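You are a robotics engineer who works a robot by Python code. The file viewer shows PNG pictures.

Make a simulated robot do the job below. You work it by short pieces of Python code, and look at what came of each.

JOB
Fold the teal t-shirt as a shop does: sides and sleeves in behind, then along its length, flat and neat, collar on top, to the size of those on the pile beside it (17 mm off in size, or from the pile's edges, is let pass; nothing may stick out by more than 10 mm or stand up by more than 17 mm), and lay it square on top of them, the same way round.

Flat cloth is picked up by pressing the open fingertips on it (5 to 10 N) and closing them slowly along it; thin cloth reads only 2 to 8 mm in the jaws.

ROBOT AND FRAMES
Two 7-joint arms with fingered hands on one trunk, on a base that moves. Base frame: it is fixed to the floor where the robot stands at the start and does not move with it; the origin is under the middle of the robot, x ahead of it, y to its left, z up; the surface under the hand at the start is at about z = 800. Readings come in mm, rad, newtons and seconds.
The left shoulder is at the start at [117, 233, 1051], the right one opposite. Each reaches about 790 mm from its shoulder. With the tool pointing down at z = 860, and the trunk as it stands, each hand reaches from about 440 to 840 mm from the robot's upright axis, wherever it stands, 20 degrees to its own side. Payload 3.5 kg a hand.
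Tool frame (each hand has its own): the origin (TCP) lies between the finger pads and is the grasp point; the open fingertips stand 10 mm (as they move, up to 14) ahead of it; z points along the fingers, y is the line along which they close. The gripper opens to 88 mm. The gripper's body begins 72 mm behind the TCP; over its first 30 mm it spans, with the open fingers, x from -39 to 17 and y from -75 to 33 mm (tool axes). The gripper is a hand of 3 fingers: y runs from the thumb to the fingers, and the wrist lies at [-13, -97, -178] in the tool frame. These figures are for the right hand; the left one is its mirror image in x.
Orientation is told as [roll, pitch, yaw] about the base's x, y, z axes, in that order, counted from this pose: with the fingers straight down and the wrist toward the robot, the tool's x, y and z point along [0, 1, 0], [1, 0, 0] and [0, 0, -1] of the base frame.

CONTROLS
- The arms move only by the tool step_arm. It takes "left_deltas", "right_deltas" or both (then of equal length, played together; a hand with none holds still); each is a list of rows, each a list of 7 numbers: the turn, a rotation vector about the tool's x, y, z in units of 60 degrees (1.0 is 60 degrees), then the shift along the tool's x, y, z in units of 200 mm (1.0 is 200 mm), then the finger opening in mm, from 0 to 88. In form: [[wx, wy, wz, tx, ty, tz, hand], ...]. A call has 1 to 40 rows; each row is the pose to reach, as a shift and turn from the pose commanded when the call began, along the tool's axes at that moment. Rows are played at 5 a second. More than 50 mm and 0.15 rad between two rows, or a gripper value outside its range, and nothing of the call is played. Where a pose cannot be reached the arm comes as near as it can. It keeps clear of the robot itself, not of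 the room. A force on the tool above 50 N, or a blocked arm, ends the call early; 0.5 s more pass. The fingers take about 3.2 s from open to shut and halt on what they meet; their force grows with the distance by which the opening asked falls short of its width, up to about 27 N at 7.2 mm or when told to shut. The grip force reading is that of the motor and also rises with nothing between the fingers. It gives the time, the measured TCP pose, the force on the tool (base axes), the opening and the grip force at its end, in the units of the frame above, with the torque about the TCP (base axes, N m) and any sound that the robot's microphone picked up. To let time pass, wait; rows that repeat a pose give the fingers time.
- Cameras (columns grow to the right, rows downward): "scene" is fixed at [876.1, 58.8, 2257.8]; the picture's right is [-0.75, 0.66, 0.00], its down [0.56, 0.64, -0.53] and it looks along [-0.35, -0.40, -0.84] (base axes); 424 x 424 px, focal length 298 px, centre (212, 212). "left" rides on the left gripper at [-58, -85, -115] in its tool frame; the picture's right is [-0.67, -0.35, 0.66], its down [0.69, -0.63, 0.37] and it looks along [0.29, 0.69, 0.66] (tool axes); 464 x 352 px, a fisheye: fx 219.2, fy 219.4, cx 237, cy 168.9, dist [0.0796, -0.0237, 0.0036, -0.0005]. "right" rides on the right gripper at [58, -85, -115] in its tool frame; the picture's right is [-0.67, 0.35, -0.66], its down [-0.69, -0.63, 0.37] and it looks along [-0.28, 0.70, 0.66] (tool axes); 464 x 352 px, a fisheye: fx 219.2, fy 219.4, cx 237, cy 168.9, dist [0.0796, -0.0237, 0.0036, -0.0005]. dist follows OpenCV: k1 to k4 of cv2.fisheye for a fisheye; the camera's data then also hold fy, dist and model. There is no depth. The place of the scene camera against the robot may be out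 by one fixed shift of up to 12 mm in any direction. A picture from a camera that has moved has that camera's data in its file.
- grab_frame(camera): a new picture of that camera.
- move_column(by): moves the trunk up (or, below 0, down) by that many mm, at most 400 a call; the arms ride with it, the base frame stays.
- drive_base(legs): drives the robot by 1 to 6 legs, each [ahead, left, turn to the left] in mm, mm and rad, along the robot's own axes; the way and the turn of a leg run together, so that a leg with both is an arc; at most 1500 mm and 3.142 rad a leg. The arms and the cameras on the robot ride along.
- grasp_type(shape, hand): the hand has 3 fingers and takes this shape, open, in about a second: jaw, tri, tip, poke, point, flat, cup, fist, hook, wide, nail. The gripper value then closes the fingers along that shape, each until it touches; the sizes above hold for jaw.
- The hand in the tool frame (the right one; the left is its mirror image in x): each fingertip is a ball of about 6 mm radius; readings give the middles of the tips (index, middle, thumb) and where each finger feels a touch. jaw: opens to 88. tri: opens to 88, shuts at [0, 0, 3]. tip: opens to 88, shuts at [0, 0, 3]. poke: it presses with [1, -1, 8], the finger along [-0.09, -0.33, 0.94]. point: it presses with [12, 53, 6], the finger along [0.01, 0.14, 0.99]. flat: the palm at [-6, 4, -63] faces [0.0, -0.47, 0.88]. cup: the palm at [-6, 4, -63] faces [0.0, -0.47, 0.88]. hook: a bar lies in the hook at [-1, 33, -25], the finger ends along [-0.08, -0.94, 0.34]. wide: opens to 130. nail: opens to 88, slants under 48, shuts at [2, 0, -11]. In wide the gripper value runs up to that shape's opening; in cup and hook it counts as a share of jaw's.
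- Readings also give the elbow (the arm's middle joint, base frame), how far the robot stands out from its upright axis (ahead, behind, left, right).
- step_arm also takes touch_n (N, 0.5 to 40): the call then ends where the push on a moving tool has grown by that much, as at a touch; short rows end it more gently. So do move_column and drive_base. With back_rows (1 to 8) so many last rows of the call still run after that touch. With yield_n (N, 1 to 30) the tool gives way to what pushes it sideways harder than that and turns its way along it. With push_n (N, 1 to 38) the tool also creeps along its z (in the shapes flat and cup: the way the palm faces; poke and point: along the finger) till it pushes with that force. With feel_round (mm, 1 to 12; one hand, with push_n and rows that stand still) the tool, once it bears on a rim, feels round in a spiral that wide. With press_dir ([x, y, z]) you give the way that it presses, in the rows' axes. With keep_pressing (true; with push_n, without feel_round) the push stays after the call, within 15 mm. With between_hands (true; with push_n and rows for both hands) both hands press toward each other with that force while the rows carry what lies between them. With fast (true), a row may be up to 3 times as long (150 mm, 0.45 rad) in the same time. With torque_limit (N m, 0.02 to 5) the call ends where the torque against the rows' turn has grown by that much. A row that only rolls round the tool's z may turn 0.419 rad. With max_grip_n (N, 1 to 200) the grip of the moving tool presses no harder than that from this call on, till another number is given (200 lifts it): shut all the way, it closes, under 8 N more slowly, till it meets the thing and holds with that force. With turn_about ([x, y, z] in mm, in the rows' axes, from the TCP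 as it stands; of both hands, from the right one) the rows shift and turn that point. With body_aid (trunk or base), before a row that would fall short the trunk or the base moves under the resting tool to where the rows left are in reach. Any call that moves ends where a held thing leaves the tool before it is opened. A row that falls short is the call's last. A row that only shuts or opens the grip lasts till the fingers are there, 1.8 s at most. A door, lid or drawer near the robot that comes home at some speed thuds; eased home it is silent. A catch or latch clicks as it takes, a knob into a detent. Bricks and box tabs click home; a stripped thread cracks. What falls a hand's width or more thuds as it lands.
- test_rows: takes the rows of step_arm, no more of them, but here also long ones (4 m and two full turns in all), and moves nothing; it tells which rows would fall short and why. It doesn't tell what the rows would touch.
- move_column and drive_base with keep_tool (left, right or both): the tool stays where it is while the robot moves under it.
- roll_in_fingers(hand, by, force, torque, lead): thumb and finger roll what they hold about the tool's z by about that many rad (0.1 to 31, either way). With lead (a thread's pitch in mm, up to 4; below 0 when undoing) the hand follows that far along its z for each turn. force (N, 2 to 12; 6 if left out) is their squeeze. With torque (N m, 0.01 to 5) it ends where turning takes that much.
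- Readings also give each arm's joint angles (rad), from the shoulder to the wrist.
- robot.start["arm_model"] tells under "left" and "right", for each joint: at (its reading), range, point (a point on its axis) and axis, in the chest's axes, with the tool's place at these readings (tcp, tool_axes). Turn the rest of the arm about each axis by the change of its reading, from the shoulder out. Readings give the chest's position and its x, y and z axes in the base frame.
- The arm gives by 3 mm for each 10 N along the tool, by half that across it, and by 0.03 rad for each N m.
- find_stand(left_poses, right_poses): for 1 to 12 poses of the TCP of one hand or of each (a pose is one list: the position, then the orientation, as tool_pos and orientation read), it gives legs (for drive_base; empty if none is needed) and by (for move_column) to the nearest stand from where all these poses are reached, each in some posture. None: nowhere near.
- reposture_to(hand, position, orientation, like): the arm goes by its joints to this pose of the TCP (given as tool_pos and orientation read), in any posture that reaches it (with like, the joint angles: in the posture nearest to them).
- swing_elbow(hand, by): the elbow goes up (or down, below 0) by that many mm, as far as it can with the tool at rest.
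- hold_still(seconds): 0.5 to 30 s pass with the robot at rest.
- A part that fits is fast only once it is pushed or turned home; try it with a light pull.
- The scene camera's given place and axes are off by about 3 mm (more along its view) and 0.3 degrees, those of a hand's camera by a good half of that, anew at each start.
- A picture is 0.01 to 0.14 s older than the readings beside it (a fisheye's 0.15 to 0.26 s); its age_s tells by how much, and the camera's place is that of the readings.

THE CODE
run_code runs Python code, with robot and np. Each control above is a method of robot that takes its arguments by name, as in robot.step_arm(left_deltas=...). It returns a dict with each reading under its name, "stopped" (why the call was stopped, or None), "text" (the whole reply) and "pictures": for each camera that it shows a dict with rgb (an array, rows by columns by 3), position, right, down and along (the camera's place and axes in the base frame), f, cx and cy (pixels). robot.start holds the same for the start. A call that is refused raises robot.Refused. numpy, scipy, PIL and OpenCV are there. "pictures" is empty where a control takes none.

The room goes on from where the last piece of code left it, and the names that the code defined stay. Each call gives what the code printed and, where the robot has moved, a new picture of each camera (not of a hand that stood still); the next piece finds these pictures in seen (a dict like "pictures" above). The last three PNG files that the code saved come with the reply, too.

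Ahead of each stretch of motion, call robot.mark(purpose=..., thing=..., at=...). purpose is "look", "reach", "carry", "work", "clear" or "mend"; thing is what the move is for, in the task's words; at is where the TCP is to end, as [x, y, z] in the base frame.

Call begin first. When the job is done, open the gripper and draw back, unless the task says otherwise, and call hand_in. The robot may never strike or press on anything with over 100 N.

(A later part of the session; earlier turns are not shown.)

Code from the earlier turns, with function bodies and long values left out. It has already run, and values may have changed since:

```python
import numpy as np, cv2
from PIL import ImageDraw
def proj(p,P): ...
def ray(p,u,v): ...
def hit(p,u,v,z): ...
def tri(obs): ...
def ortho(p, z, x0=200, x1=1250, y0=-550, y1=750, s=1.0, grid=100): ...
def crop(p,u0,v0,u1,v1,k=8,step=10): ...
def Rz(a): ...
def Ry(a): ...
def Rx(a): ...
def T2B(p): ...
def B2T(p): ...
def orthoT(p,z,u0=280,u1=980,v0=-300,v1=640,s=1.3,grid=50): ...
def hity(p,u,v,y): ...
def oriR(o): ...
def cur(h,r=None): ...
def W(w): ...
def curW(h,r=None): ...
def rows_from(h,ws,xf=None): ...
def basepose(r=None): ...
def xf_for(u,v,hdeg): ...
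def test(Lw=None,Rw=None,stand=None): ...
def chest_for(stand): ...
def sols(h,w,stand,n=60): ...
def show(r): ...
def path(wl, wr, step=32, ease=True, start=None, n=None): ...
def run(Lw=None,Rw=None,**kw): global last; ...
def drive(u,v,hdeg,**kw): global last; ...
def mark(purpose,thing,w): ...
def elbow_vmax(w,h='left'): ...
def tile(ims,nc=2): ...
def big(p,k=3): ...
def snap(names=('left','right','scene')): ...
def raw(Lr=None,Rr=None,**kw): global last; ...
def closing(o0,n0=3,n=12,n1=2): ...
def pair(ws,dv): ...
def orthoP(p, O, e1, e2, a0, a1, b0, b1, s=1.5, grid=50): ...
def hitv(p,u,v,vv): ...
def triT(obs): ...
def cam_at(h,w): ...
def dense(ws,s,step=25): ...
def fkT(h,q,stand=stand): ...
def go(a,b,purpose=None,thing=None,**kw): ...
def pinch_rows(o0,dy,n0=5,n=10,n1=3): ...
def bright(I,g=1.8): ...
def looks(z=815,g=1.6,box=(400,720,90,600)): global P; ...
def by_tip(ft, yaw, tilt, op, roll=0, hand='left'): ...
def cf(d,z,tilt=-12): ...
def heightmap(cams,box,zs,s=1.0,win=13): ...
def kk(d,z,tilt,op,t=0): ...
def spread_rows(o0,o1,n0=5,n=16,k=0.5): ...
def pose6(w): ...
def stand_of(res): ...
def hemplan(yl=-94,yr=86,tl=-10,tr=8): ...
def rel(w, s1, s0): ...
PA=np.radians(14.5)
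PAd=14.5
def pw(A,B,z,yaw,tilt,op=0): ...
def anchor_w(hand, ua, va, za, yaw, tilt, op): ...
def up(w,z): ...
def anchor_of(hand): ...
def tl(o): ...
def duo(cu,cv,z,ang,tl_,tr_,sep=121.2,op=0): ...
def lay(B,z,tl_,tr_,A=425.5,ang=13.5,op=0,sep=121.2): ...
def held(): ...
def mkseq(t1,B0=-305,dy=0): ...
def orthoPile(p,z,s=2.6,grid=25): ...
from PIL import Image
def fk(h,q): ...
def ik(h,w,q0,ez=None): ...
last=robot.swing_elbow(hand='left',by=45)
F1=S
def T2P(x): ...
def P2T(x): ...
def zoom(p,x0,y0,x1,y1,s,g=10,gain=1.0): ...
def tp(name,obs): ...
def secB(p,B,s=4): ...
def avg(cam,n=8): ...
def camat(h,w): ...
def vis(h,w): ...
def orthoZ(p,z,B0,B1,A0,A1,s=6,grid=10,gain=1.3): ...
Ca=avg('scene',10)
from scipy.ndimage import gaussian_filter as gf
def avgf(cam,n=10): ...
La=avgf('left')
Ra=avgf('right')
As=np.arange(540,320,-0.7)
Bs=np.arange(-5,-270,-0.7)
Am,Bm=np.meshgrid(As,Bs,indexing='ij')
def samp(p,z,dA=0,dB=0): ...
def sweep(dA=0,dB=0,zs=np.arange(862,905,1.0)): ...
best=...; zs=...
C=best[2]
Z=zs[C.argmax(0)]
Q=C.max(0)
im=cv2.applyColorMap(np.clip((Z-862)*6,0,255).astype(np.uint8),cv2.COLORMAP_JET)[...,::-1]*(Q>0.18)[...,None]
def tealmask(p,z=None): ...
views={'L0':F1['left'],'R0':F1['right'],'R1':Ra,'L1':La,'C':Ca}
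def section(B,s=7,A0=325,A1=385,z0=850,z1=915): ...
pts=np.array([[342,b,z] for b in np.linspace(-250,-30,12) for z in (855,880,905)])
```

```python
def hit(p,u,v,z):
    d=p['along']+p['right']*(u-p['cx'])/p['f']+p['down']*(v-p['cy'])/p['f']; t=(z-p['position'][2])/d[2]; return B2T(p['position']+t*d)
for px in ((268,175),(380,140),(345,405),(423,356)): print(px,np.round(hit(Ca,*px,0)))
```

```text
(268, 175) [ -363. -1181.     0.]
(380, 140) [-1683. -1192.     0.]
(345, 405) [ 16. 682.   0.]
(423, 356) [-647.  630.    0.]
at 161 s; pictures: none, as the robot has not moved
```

```python
mark('reach','near edge of the teal t-shirt',pw(245,-280,956,24,-6))
last=robot.drive_base(legs=[[-160.,0.,0.]]); show(last)
S=snap(); F4=S
La2=avgf('left');Ra2=avgf('right')
for k in ('left','right'): print(k,np.round(T2P(B2T(np.array(S[k]['position'])))))
tile([big(La2,2),big(Ra2,2)]).save('hands.png')
tile([orthoPile(La2,885,grid=10),orthoPile(Ra2,885,grid=10)]).save('o.png')
```

```text
t 162.5 stopped: None base [-180.9 -150.3   15.2] chest [-167.8, -84.2, 1043.8]
left [412.5  -9.2 945.  -10.6 -31.9  -0.3  59.8] F [ 2.  -0.7 -0.7] grip 0.0 elbow [ 166.  127. 1105.] tips [[-5.9, 35.2, 2.5], [8.2, 36.1, 3.1], [0.3, -37.6, 3.2]] q [2.014, 0.346, -1.232, 0.723, 2.272, -2.007, 1.035]
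right [ 308.7 -211.9  956.2   38.7   -6.     0.3   48. ] F [1.  0.2 0.3] grip 0.1 elbow [ 206. -552. 1102.] tips [[5.3, 30.0, 3.3], [-9.1, 30.2, 2.7], [-0.2, -31.6, 1.7]] q [1.559, 1.477, -0.869, 2.309, 1.96, -1.583, 1.328]
left [ 362. -158. 1088.]
right [ 156. -259. 1080.]
at 163 s; pictures: scene, right, left, hands.png, o.png
```

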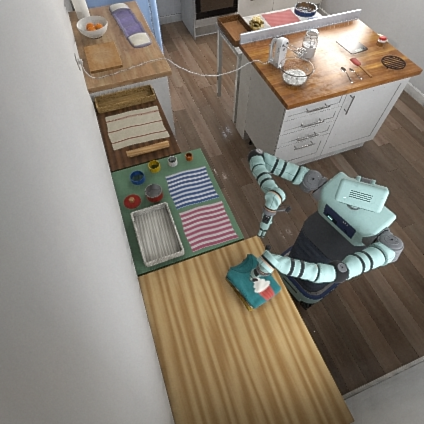

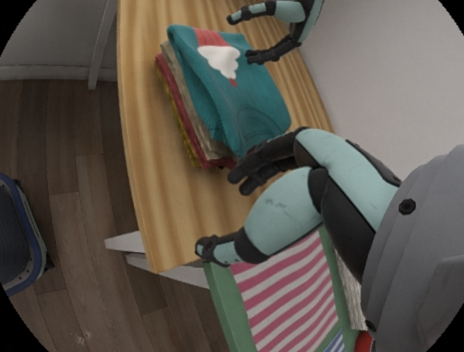

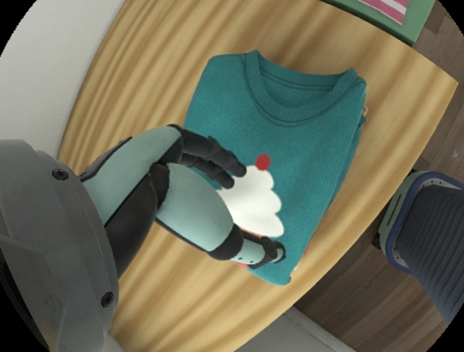

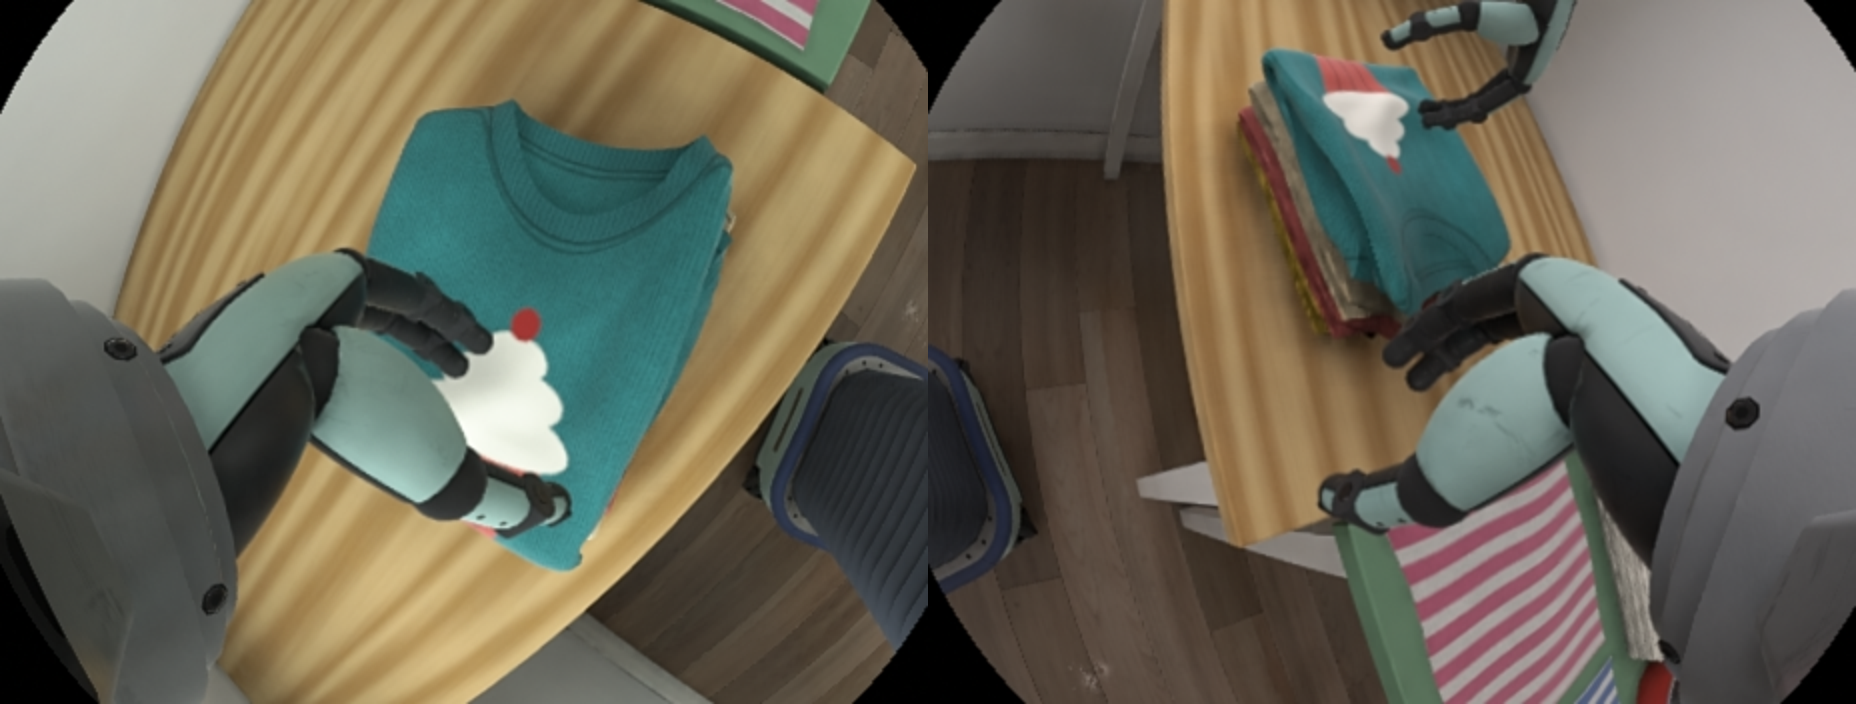

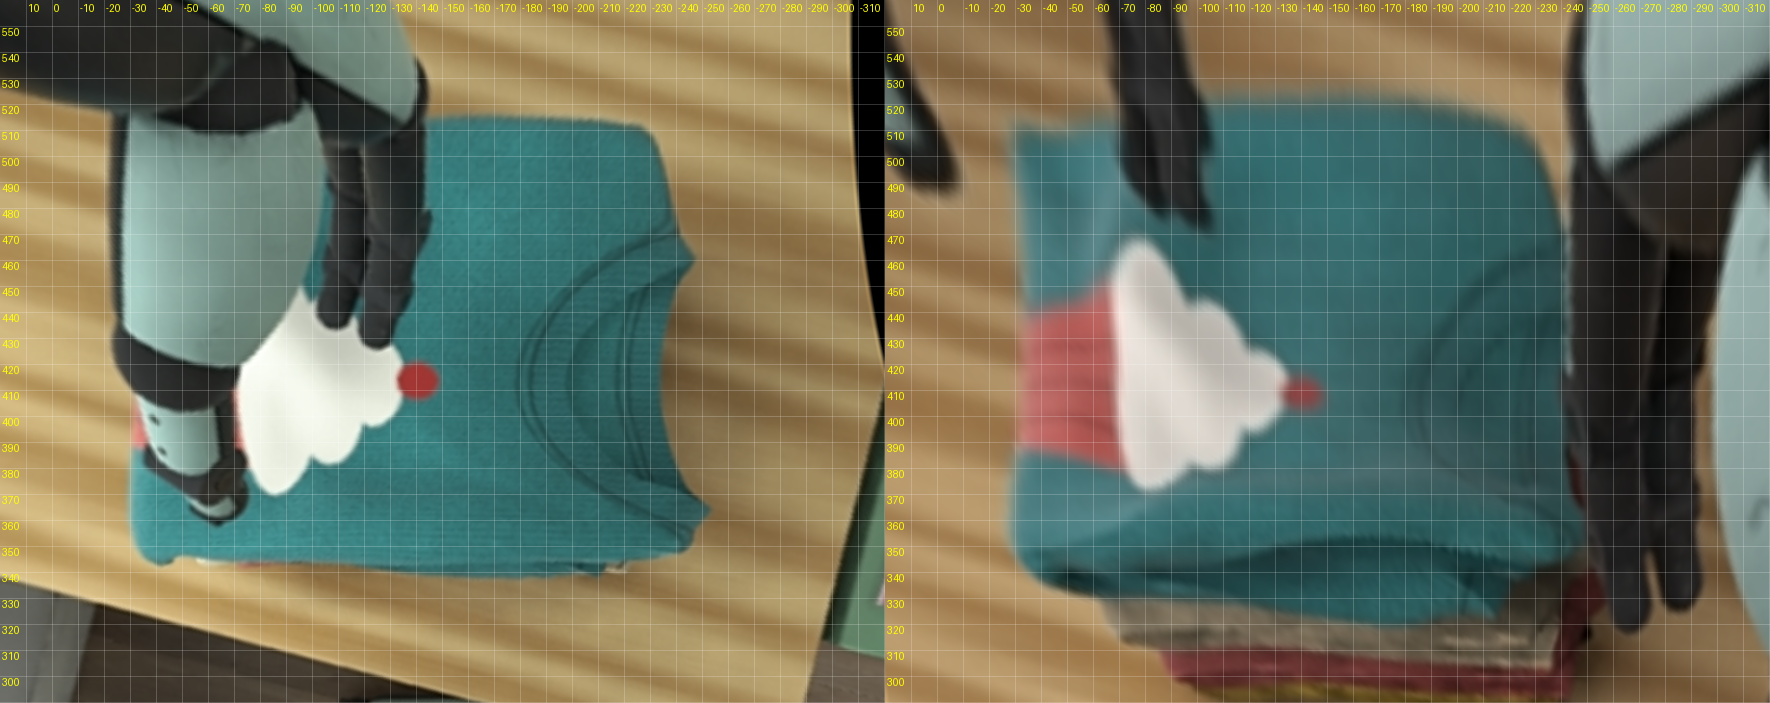

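```python
def side(p,A,s=6,gain=1.5):
    q=dict(p); q['rgb']=np.clip(p['rgb']*gain,0,255).astype(np.uint8)
    return orthoP(q,P2T([A,0,0]),[-np.sin(PA),np.cos(PA),0],[0,0,1],-270,-10,840,920,s,10)
tile([side(Ra2,344),orthoZ(La2,885,-270,-10,325,405,gain=1.1),orthoZ(Ra,885,-270,-10,325,405)],1).save('o.png')
As=np.arange(430,325,-0.7);Bs=np.arange(-5,-270,-0.7);Am,Bm=np.meshgrid(As,Bs,indexing='ij')
def sweep2(p1,p2,dA=0,dB=0,zs=np.arange(866,912,1.0),sg=(5,14)):
    out=[]
    for z in zs:
        a=samp(p1,z);b=samp(p2,z,dA,dB)
        a/=np.sqrt(gf(a*a,4))+1e-3;b/=np.sqrt(gf(b*b,4))+1e-3
        out.append(gf(a*b,sg))
    return zs,np.array(out)
for nm,p2 in (('Ra',Ra),('La',La)):
    best=None
    for dA in (-2,-1,0,1,2) if nm=='Ra' else (0,):
      for dB in ((2,) if nm=='Ra' else (-2,-1,0,1,2)):
        zs,C=sweep2(La2,p2,dA,dB); sc=C.max(0)[10:110,100:330].mean(); print(nm,dA,dB,round(float(sc),3))
        if best is None or sc>best[0]: best=(sc,dB,C)
    C=best[2]; Z=zs[C.argmax(0)]; Q=C.max(0)
    print('   ',' '.join('%4d'%b for b in range(-30,-255,-15)))
    for A in range(420,340,-5):
        i=np.abs(As-A).argmin()
        print(A,' '.join(('%4d'%Z[i,j] if Q[i,j]>0.25 else '   .') for j in [np.abs(Bs-b).argmin() for b in range(-30,-255,-15)]))
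```

```text
Ra -2 2 0.45
Ra -1 2 0.462
Ra 0 2 0.367
Ra 1 2 0.294
Ra 2 2 0.262
     -30  -45  -60  -75  -90 -105 -120 -135 -150 -165 -180 -195 -210 -225 -240
420    .    .    .    .  883  891  883  883  883  882  880  878  877  869    .
415    .    .    .  890  890  893  885  884  883  882  880  879  878  869    .
410    .    .    .  888  889  896  900  885  884  882  881  879  879  869    .
405    .    .    .  887  888  893  886  886  885  883  881  880  880  870    .
400    .    .    .  887  888  889  886  886  885  884  882  881  880  871    .
395    .    .    .  887  888  887  887  887  886  885  883  882  882  873    .
390  884    .  884  887  888  886  887  887  887  886  885  884  883  874    .
385  889    .    .  889  888  886  886  887  887  887  887  885  884  874    .
380    .    .    .  889  888  887  887  887  888  888  888  888  885  875  876
375    .    .  905  888  889  889    .    .  889  890  890  891  887  885  883
370  889    .    .  911  890    .    .    .    .  894  893  893  892  887  884
365  889    .    .    .    .    .    .  898  897  896  896  894  893  891  866
360  890  891    .    .    .    .    .  899  899  898  897  896  894  893  885
355  891  892    .    .    .    .    .  900  899  899  898  896  895  893  890
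350  891  893    .    .    .    .    .    .    .  898  897  896    .    .    .
345  893  878  880  888  897  910  888  890  893  894  894  891  888    .    .
La 0 -2 0.132
La 0 -1 0.17
La 0 0 0.249
La 0 1 0.313
La 0 2 0.281
     -30  -45  -60  -75  -90 -105 -120 -135 -150 -165 -180 -195 -210 -225 -240
420    .    .  866    .  889  889  880  880  880  880  880  877  872  872    .
415    .    .  866  889  888  889  883  881  881  881  881  877  872  867    .
410  902  874  873  908  886  896    .  883  882  882  881  878  873  868  867
405  903  873  873  885  890  892  884  884  883  882  881  879  875  866    .
400  903  903  894  884  884  885  885  884  884  883  882  880  876  867    .
395  904    .  871  883  882  884  885  885  885  884  883  881    .    .    .
390  902    .    .  885  885  884  884  885  886  885    .    .    .    .    .
385  898    .  882  886  885  885  885  885  886  886    .    .    .    .    .
380  897  880  880  886  885  885  885  886  886    .    .    .    .    .    .
375  896  907  879  888  887  885    .    .    .    .    .    .    .    .    .
370  887  903  875  888  888    .    .    .    .    .    .    .    .    .    .
365  885    .    .  911    .    .    .    .    .    .    .    .    .    .    .
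360  881    .    .    .    .    .    .    .    .    .    .    .    .    .    .
355  869    .    .    .    .    .    .    .    .    .    .    .    .    .    .
350    .    .    .  898  899    .    .    .    .    .    .    .    .    .    .
345    .  902    .    .  895  895    .    .    .    .    .    .    .    .    .
at 163 s; pictures: o.png
```

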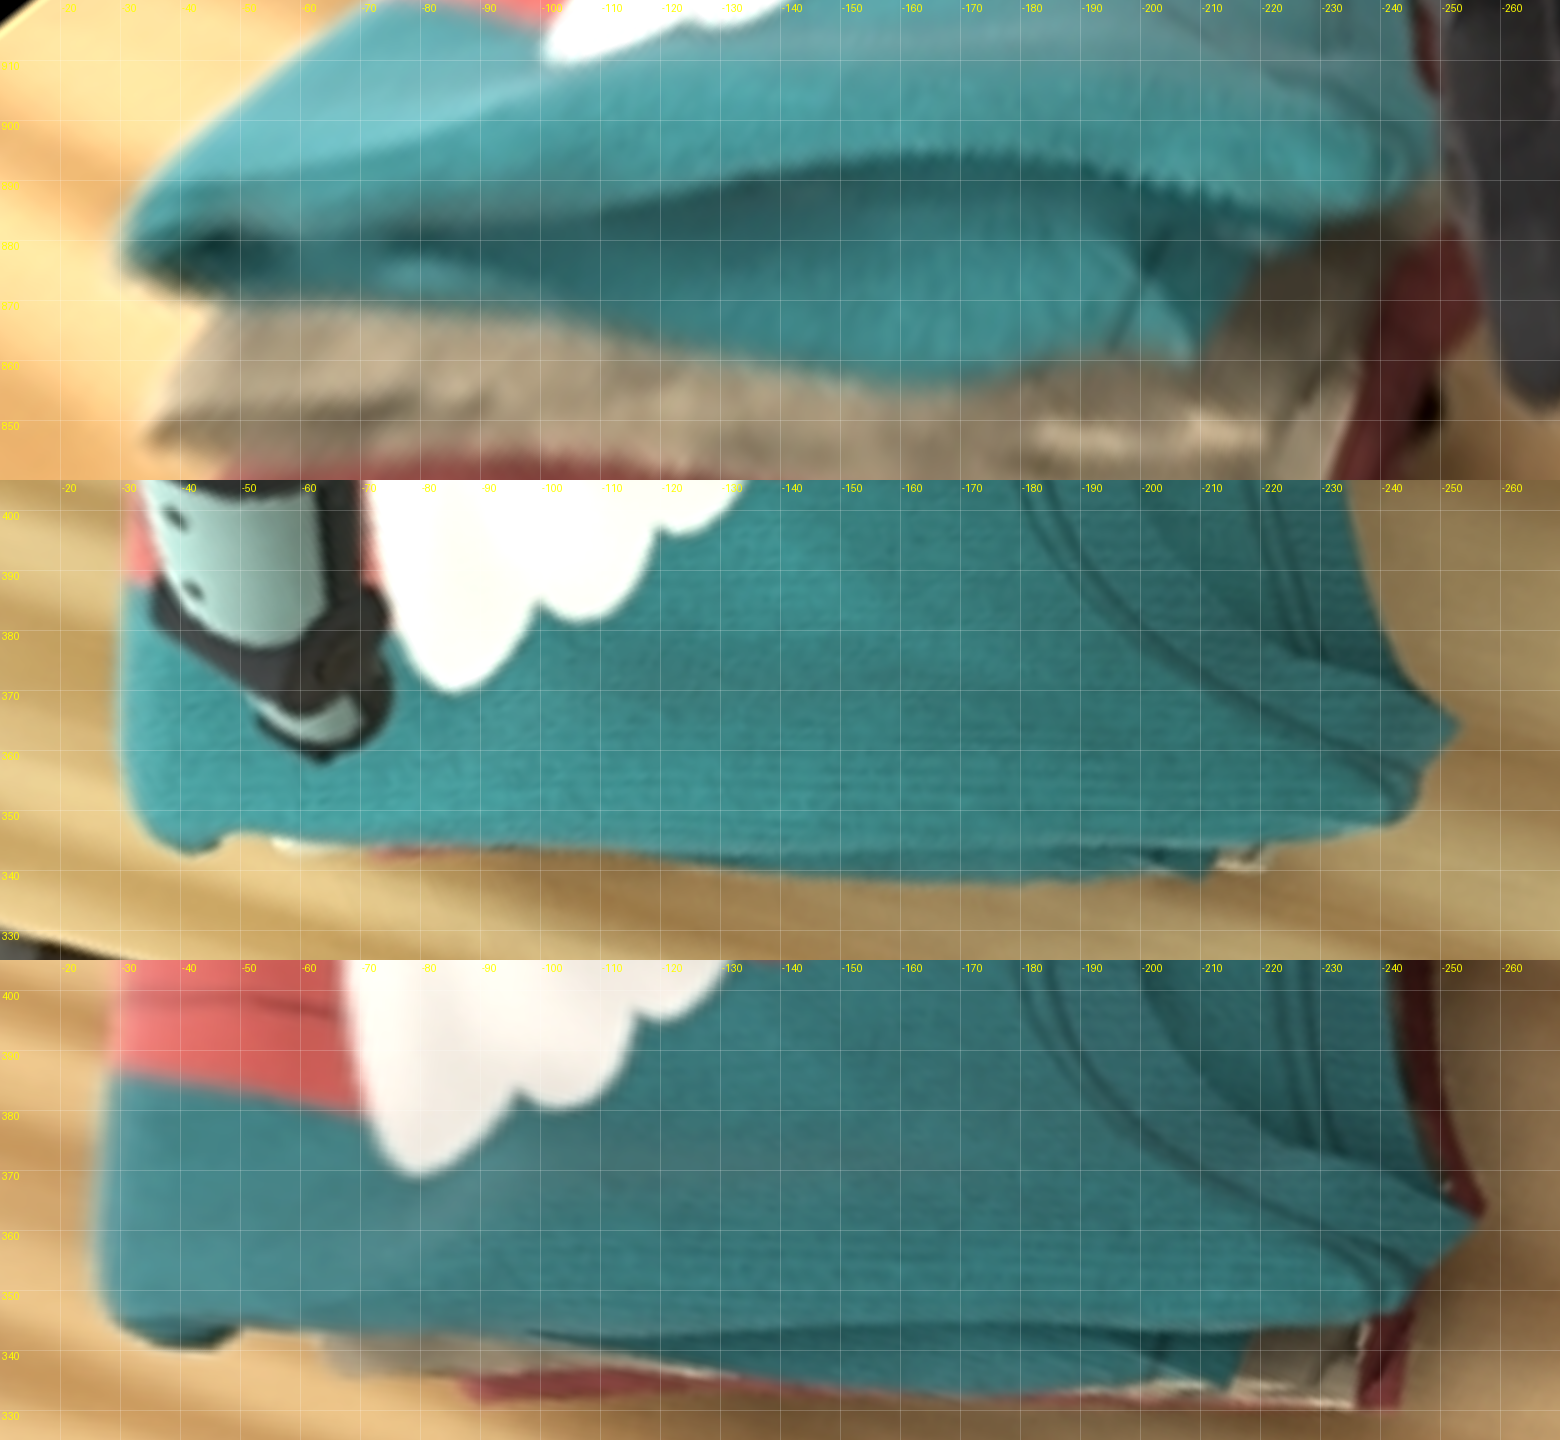

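```python
wl=[pw(366,-140,945,-62,-10,48),pw(354,-152,912,-84,0,42),pw(354,-152,880,-86,0,42)]
a,b=path(wl,None,step=30)
r=go(a,None,'work','near fold of the teal t-shirt')
if r and not r['stopped']:
    raw([[0,0,0,0,0,0,42]]*8,None,push_n=8)
S=snap(); F5=S
tile([big(S['left'],2),big(S['right'],2)]).save('hands.png')
tile([side(Ra2,344),side(S['right'],344)],1).save('o.png')
```

```text
rows 16 every row is in reach elbow v max 227
t 166.1 stopped: None base [-180.8 -150.2   15.2] chest [-168.6, -83.8, 1044.1]
left [379.2 -58.8 882.4 -71.3   0.3   0.   41.5] F [ 0.5 -0.1  7.1] grip 0.0 elbow [143. 215. 989.] tips [[-5.5, 26.7, 3.8], [9.0, 25.7, 4.0], [0.0, -26.6, 2.0]] q [1.55, 0.51, -0.852, 1.358, 1.976, -1.513, -0.01]
right [ 307.9 -212.   956.9   38.7   -5.9    0.2   48. ] F [ 1.3 -0.4  0.3] grip 0.0 elbow [ 206. -552. 1102.] tips [[5.3, 30.0, 3.3], [-9.1, 30.2, 2.7], [-0.2, -31.6, 1.7]] q [1.557, 1.477, -0.869, 2.309, 1.96, -1.581, 1.328]
   left joints allow a turn about the tool's z of : [0.873, -2.443]
t 167.9 stopped: None base [-180.8 -150.2   15.2] chest [-169.0, -83.6, 1044.0]
left [379.7 -58.7 882.5 -71.4   0.4   0.   40.5] F [-1.5  0.3  8.7] grip 0.1 elbow [143. 215. 988.] tips [[-5.0, 27.3, 4.2], [8.1, 27.5, 3.4], [0.2, -28.5, 2.4]] q [1.55, 0.508, -0.85, 1.353, 1.976, -1.513, -0.016]
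right [ 307.9 -211.8  956.7   38.7   -5.9    0.2   48. ] F [ 1.1 -0.2  0.3] grip 0.1 elbow [ 206. -552. 1102.] tips [[5.3, 30.0, 3.3], [-9.1, 30.2, 2.7], [-0.2, -31.6, 1.7]] q [1.557, 1.477, -0.869, 2.307, 1.96, -1.583, 1.326]
   left_mean force : [-0.63, 0.34, 7.72]
   right_mean force : [1.02, -0.72, 0.25]
   left joints allow a turn about the tool's z of : [1.047, -2.443]
at 168 s; pictures: scene, left, hands.png, o.png
```

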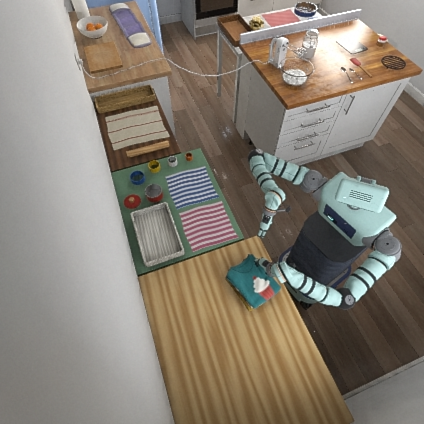

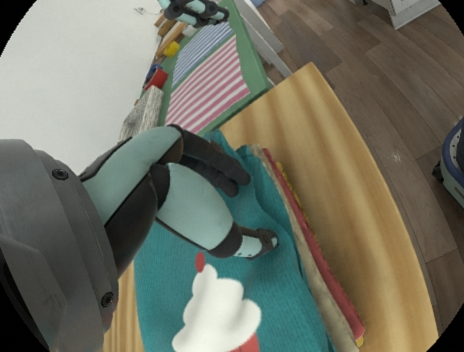

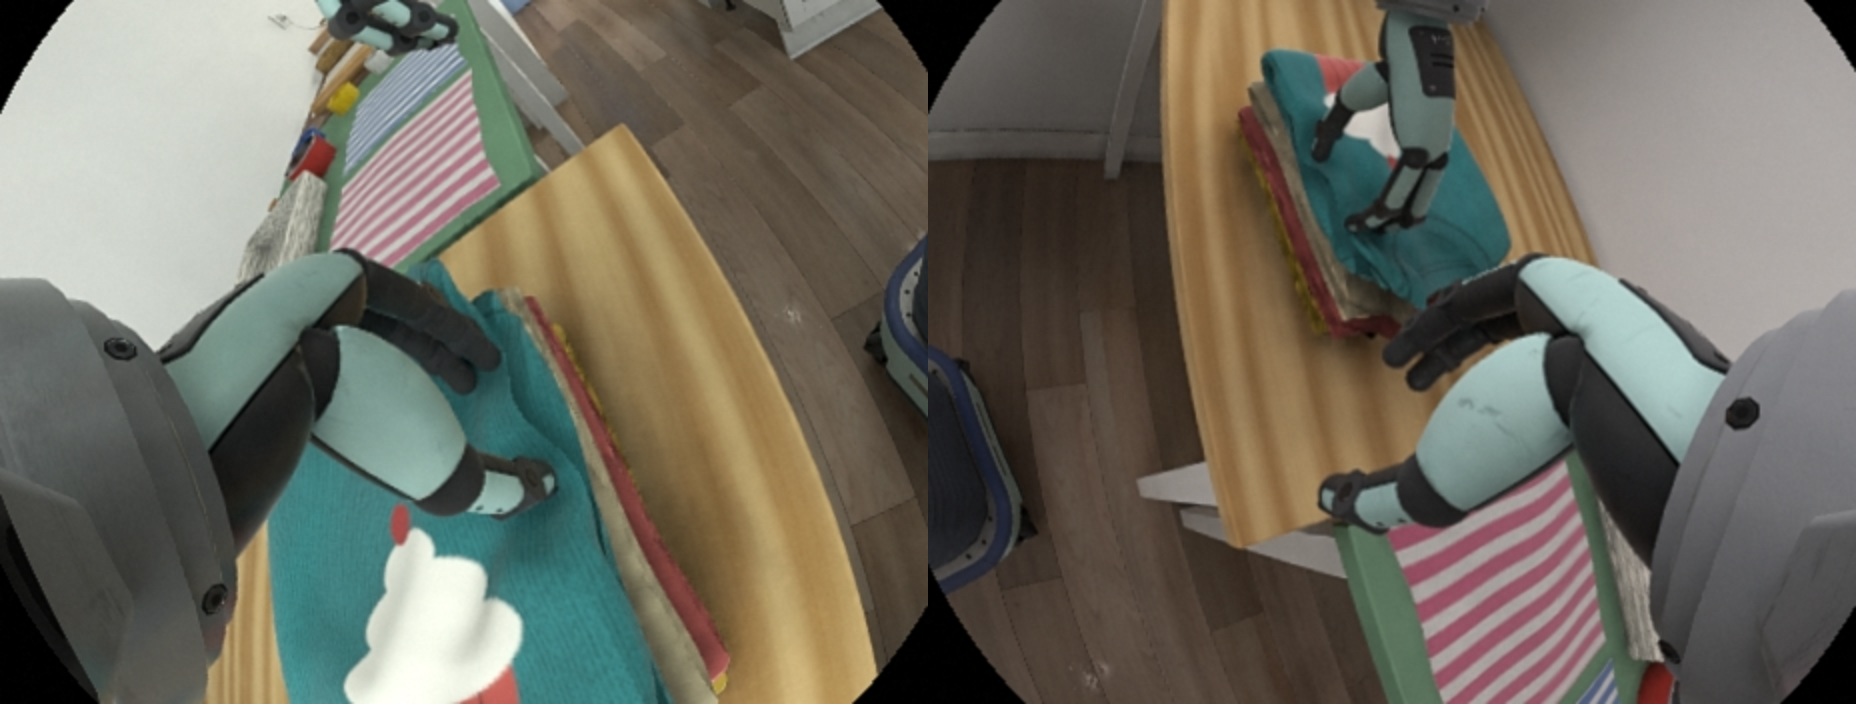

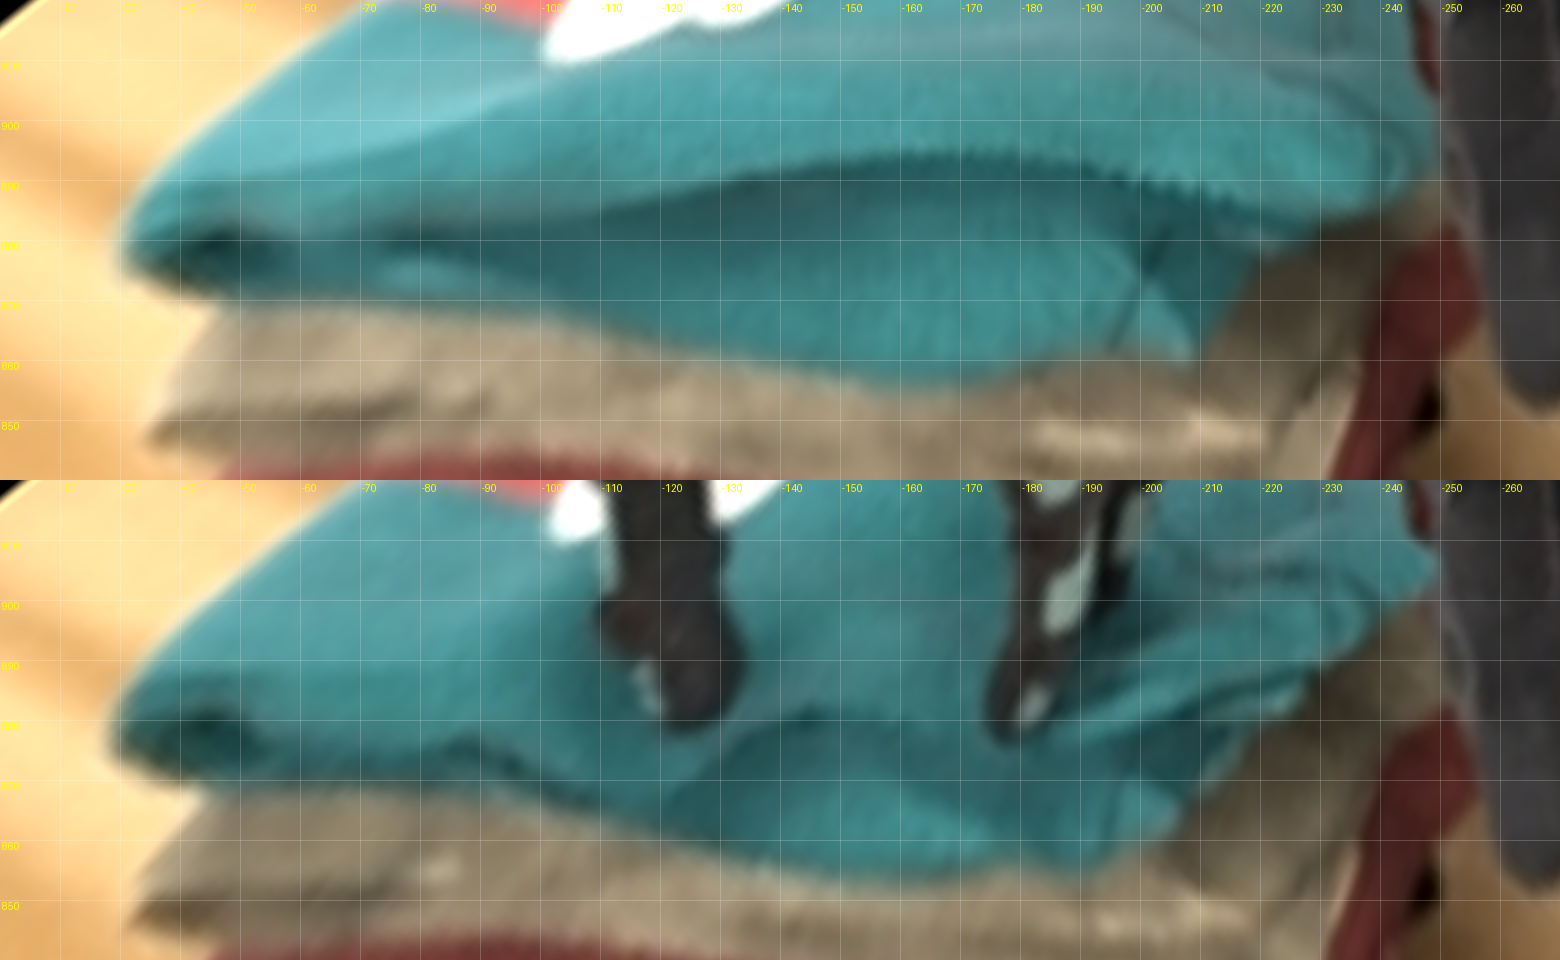

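```python
wl=[pw(354,-152,915,-84,0,42),pw(368,-135,948,-60,-14,50),pw(385,-112,952,-32,-32,60)]
a,b=path(wl,None,step=34)
r=go(a,None,'clear','teal t-shirt')
S=snap(); F6=S
La3=avgf('left');Ra3=avgf('right')
print(np.round(T2P(B2T(np.array(La3['position'])))))
tile([side(Ra2,344),side(Ra3,344)],1).save('o.png')
tile([orthoPile(La2,885,grid=10),orthoPile(La3,885,grid=10)]).save('o2.png')
```

```text
rows 15 every row is in reach elbow v max 227
t 171.3 stopped: None base [-180.8 -150.2   15.2] chest [-167.7, -84.3, 1043.8]
left [401.6 -12.6 949.3 -17.5 -32.2   0.1  58.2] F [ 0.6 -1.8  0.2] grip 0.0 elbow [ 166.  134. 1108.] tips [[-4.9, 36.0, 3.2], [9.5, 35.4, 2.8], [0.4, -35.3, 1.4]] q [2.016, 0.374, -1.232, 0.805, 2.297, -2.021, 0.976]
right [ 308.4 -212.   956.5   38.7   -5.9    0.3   48. ] F [ 0.7 -0.3  0.3] grip 0.0 elbow [ 206. -552. 1102.] tips [[5.3, 30.0, 3.3], [-9.1, 30.2, 2.7], [-0.2, -31.6, 1.7]] q [1.559, 1.477, -0.869, 2.309, 1.962, -1.583, 1.33]
   left joints allow a turn about the tool's z of : [0.524, -0.873]
[ 345. -155. 1091.]
at 171 s; pictures: scene, left, o.png, o2.png
```

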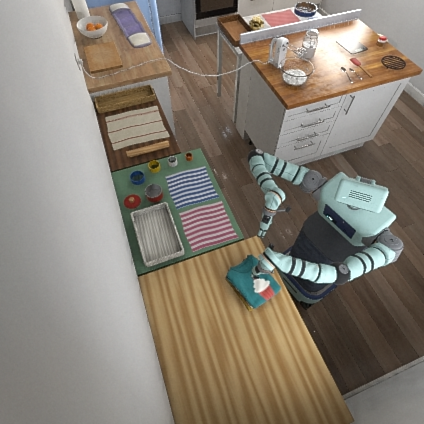

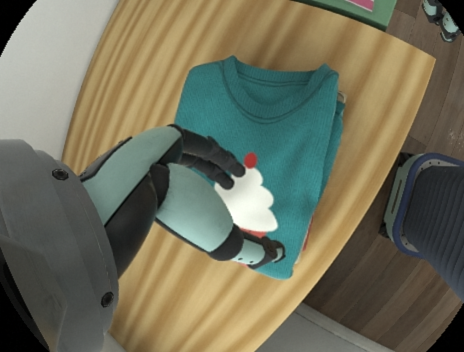

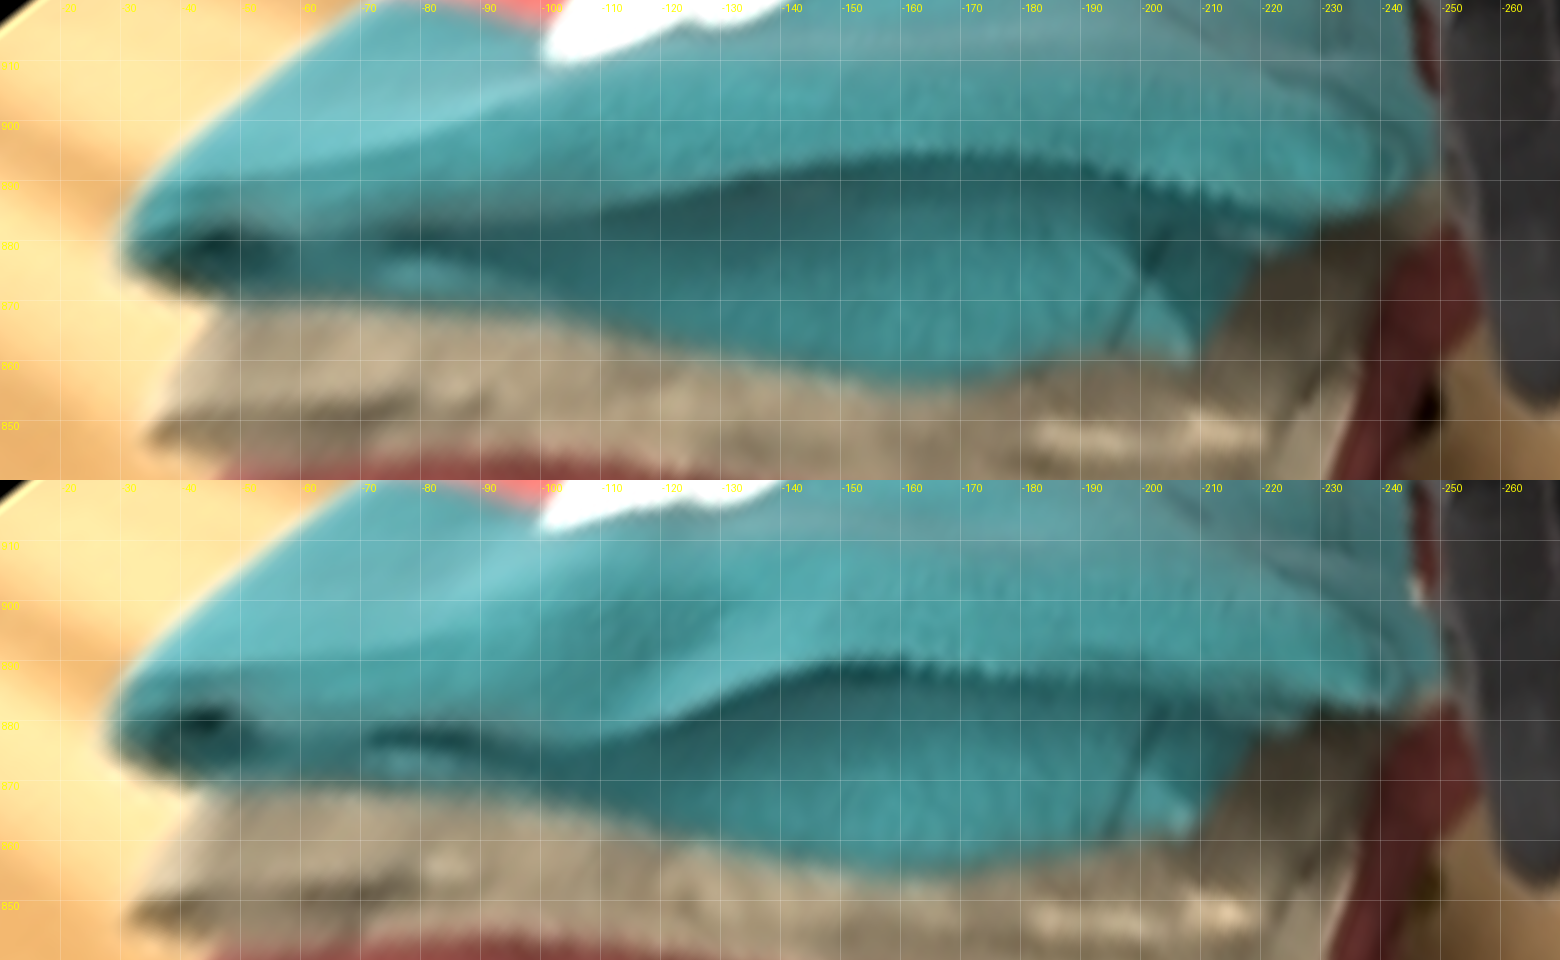

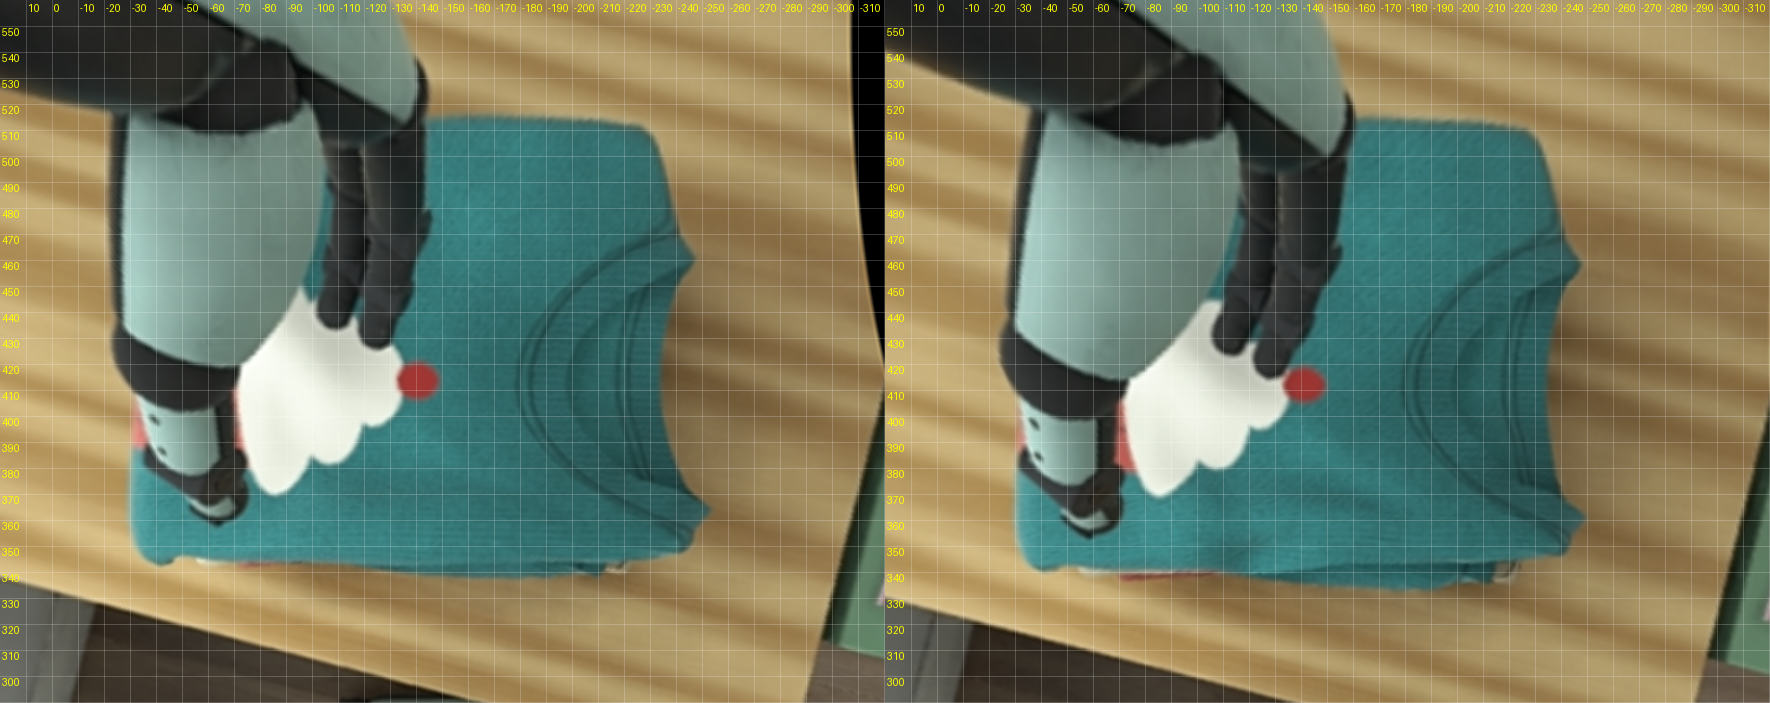

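```python
tile([orthoZ(La2,880,-270,-10,322,382,gain=1.2),orthoZ(La3,880,-270,-10,322,382,gain=1.2)],1).save('o.png')
def hmap(p1,p2,dAs,dBs,Arange=range(420,340,-5),thr=0.25):
    best=None
    for dA in dAs:
        for dB in dBs:
            zs,C=sweep2(p1,p2,dA,dB); sc=C.max(0)[10:110,100:330].mean()
            if best is None or sc>best[0]: best=(sc,dA,dB,C)
    print(best[:3]); C=best[3]; Z=zs[C.argmax(0)]; Q=C.max(0)
    print('   ',' '.join('%4d'%b for b in range(-30,-255,-15)))
    for A in Arange:
        i=np.abs(As-A).argmin()
        print(A,' '.join(('%4d'%Z[i,j] if Q[i,j]>thr else '   .') for j in [np.abs(Bs-b).argmin() for b in range(-30,-255,-15)]))
hmap(La2,Ra2,(-2,-1,0,1),(1,2,3)); hmap(La3,Ra3,(-2,-1,0,1),(1,2,3))
```

```text
(np.float32(0.3214843), -1, 2)
     -30  -45  -60  -75  -90 -105 -120 -135 -150 -165 -180 -195 -210 -225 -240
420    .  880    .    .  885  885  885  880  880  880  879  878  867  868  867
415  911  911  894  886  887  887  882  881  881  880  879  878  869  868    .
410  911    .  881  884  885  891    .  882  882  881  879  879    .  869    .
405  911  880  881  883  885  893  884  883  883  882  880  880    .  869  889
400  911  881  881  883  885  884  884  884  883  883  882  881    .    .  890
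395  911  911  881  884  886  884  884  884  884  883  883  885    .    .    .
390  910  910  872  884  885  884  884  884  885  884  884  884    .    .    .
385  908  909  875  887  884  884  884    .  886    .    .  885    .    .    .
380  908    .  892  886  885  884  884    .    .    .    .  886    .  872    .
375  910    .  891  887  887  886    .    .    .  904  866  888  888    .    .
370  903    .    .  887  887    .    .    .    .  904  866  889  889    .    .
365  888    .  879    .    .    .    .    .    .    .    .  870  890  890    .
360  909    .  879    .    .    .    .    .    .  903    .  870  891  891  891
355  910  910    .    .    .    .    .    .    .    .    .    .    .  893  892
350  893  911    .    .    .    .    .    .    .    .    .    .    .    .    .
345  894  895  871    .  884  910  888    .  894  895  894  893  891  890  888
(np.float32(0.32112002), 0, 3)
     -30  -45  -60  -75  -90 -105 -120 -135 -150 -165 -180 -195 -210 -225 -240
420  907    .    .    .    .    .  904    .  881  881  879  896  896  867    .
415    .    .  885    .  881    .  905    .  882    .  879  897  897  867    .
410  893    .  898  887  888  886    .  884  884    .  880  879    .  868    .
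405  897  882  883  885  887  889  886  885  884  883  880  879    .  868    .
400  894  883  883  884  885  891  886  886  884  883  882  881    .  869    .
395  894  884  884  885  886  886  886  886  885  884  883  883  885  870  889
390    .    .    .  886  887  885  885  886  886    .  886  886  887    .    .
385    .    .    .    .  886  885  885  886  887  888  887  887    .    .    .
380    .  896    .    .  887  885  885    .  890  887  887  887    .  866  866
375  900  879  896  889  889  886    .    .    .  885  887  888    .    .  882
370  911    .  895  890  890  890    .    .  894  886  888  889    .    .    .
365  911    .    .    .  890    .    .    .  896  911  911    .  888  887    .
360  910    .    .    .    .    .  871    .    .  911  911  893  888  888    .
355  907    .    .    .    .  894  908  909  894    .  893  893    .  889  875
350  906    .    .    .    .  894  909  909  893    .    .  892    .    .    .
345  879  877  876  877  869  869  887  889  890  890  888  887  887  886  885
at 171 s; pictures: o.png
```

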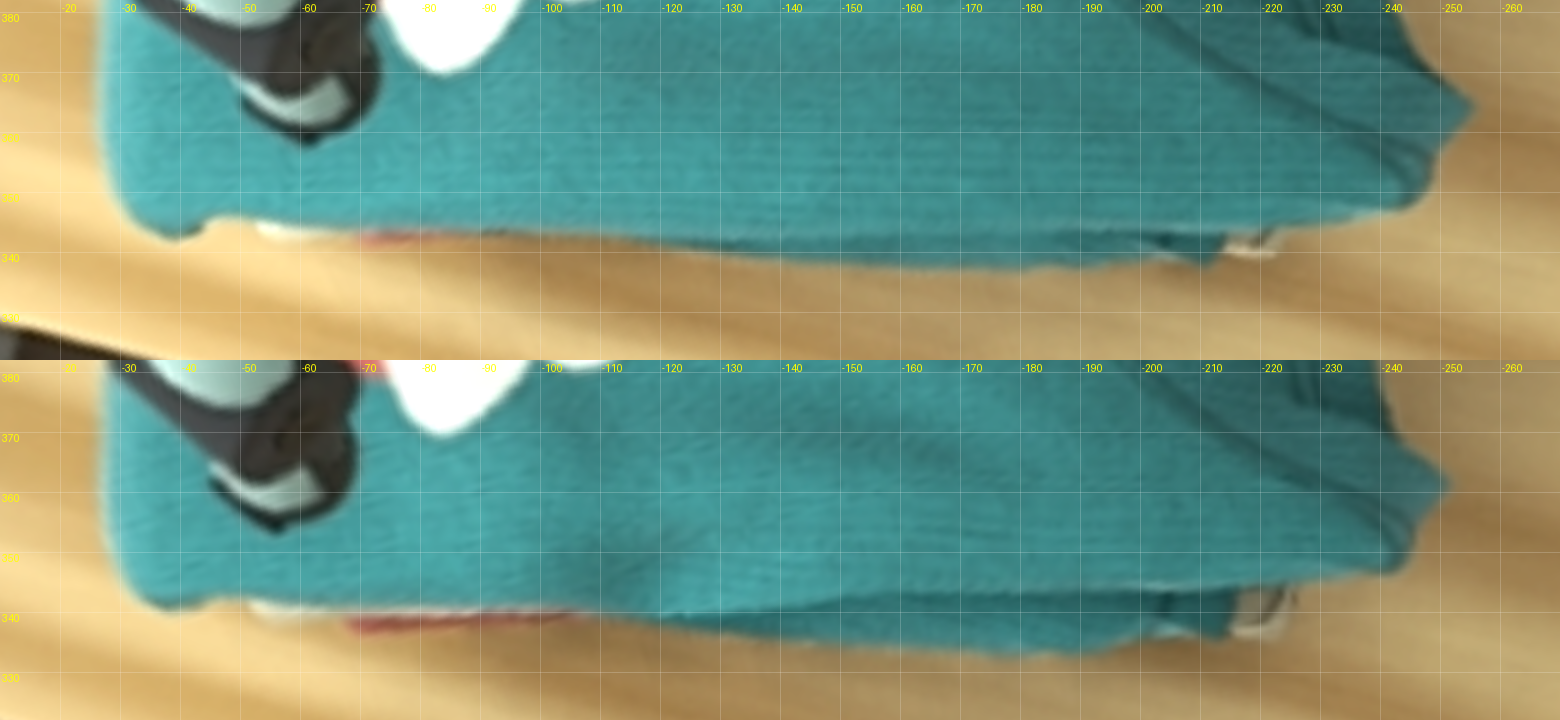

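```python
TIPS=lambda op:np.array([[5,op/2+6,3],[-9,op/2+6,3.3],[0,-op/2-6.5,2.3]])
def tuck(A,z,B=-177,op=26,yaw=101,tilt=-5,roll=-24):
    w=[0,0,0,PAd+yaw,tilt,roll,op];_,Rm=W(w); t=TIPS(op)
    off=B2T(Rm@((t[1]+t[2])/2)); return [*(P2T([A,B,z])-off),PAd+yaw,tilt,roll,op]
def tipsP(w,op=None):
    P,Rm=W(w); return np.round([T2P(B2T(P+Rm@t)) for t in TIPS(w[6])],1)
w0=tuck(316,867); print(tipsP(w0)); print(tipsP(tuck(342,869)))
wm=pw(275,-228,925,68,-6,36); wm[5]=-13
a,b=path(None,[wm,w0],step=34)
print(test(None,np.vstack([b,tuck(330,867),tuck(342,870)])))
r=go(None,b,'reach','near edge of the teal t-shirt')
S=snap()
tile([big(S['left'],2),big(S['right'],2)]).save('hands.png')
orthoZ(S['left'],867,-270,-10,290,382,gain=1.2).save('o.png')
print(tipsP(curW('right')))
```

```text
[[ 304.  -160.2  861.3]
 [ 316.6 -157.2  866.7]
 [ 315.4 -196.8  867.3]]
[[ 330.  -160.2  863.3]
 [ 342.6 -157.2  868.7]
 [ 341.4 -196.8  869.3]]
every row is in reach
rows 17 every row is in reach elbow v max 0
t 175.2 stopped: None base [-180.8 -150.2   15.2] chest [-167.3, -83.9, 1043.8]
left [401.6 -12.4 949.2 -17.5 -32.2   0.1  58.2] F [ 0.6 -1.8  0.2] grip 0.0 elbow [ 165.  135. 1108.] tips [[-4.9, 36.0, 3.2], [9.5, 35.4, 2.8], [0.4, -35.3, 1.4]] q [2.016, 0.374, -1.232, 0.808, 2.297, -2.019, 0.977]
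right [345.7 -94.3 867.7 115.2  -5.2 -24.   26.8] F [-0.2 -0.7  1. ] grip 0.1 elbow [ 259. -465.  975.] tips [[5.2, 19.2, 4.0], [-8.8, 18.4, 2.4], [-0.4, -19.7, 2.0]] q [1.265, 0.976, -0.766, 1.991, 1.817, -1.381, -0.328]
   right joints allow a turn about the tool's z of : [2.793, -0.873]
[[ 304.3 -159.9  861.2]
 [ 316.9 -157.   866.6]
 [ 315.7 -197.3  867.4]]
at 175 s; pictures: scene, right, hands.png, o.png
```

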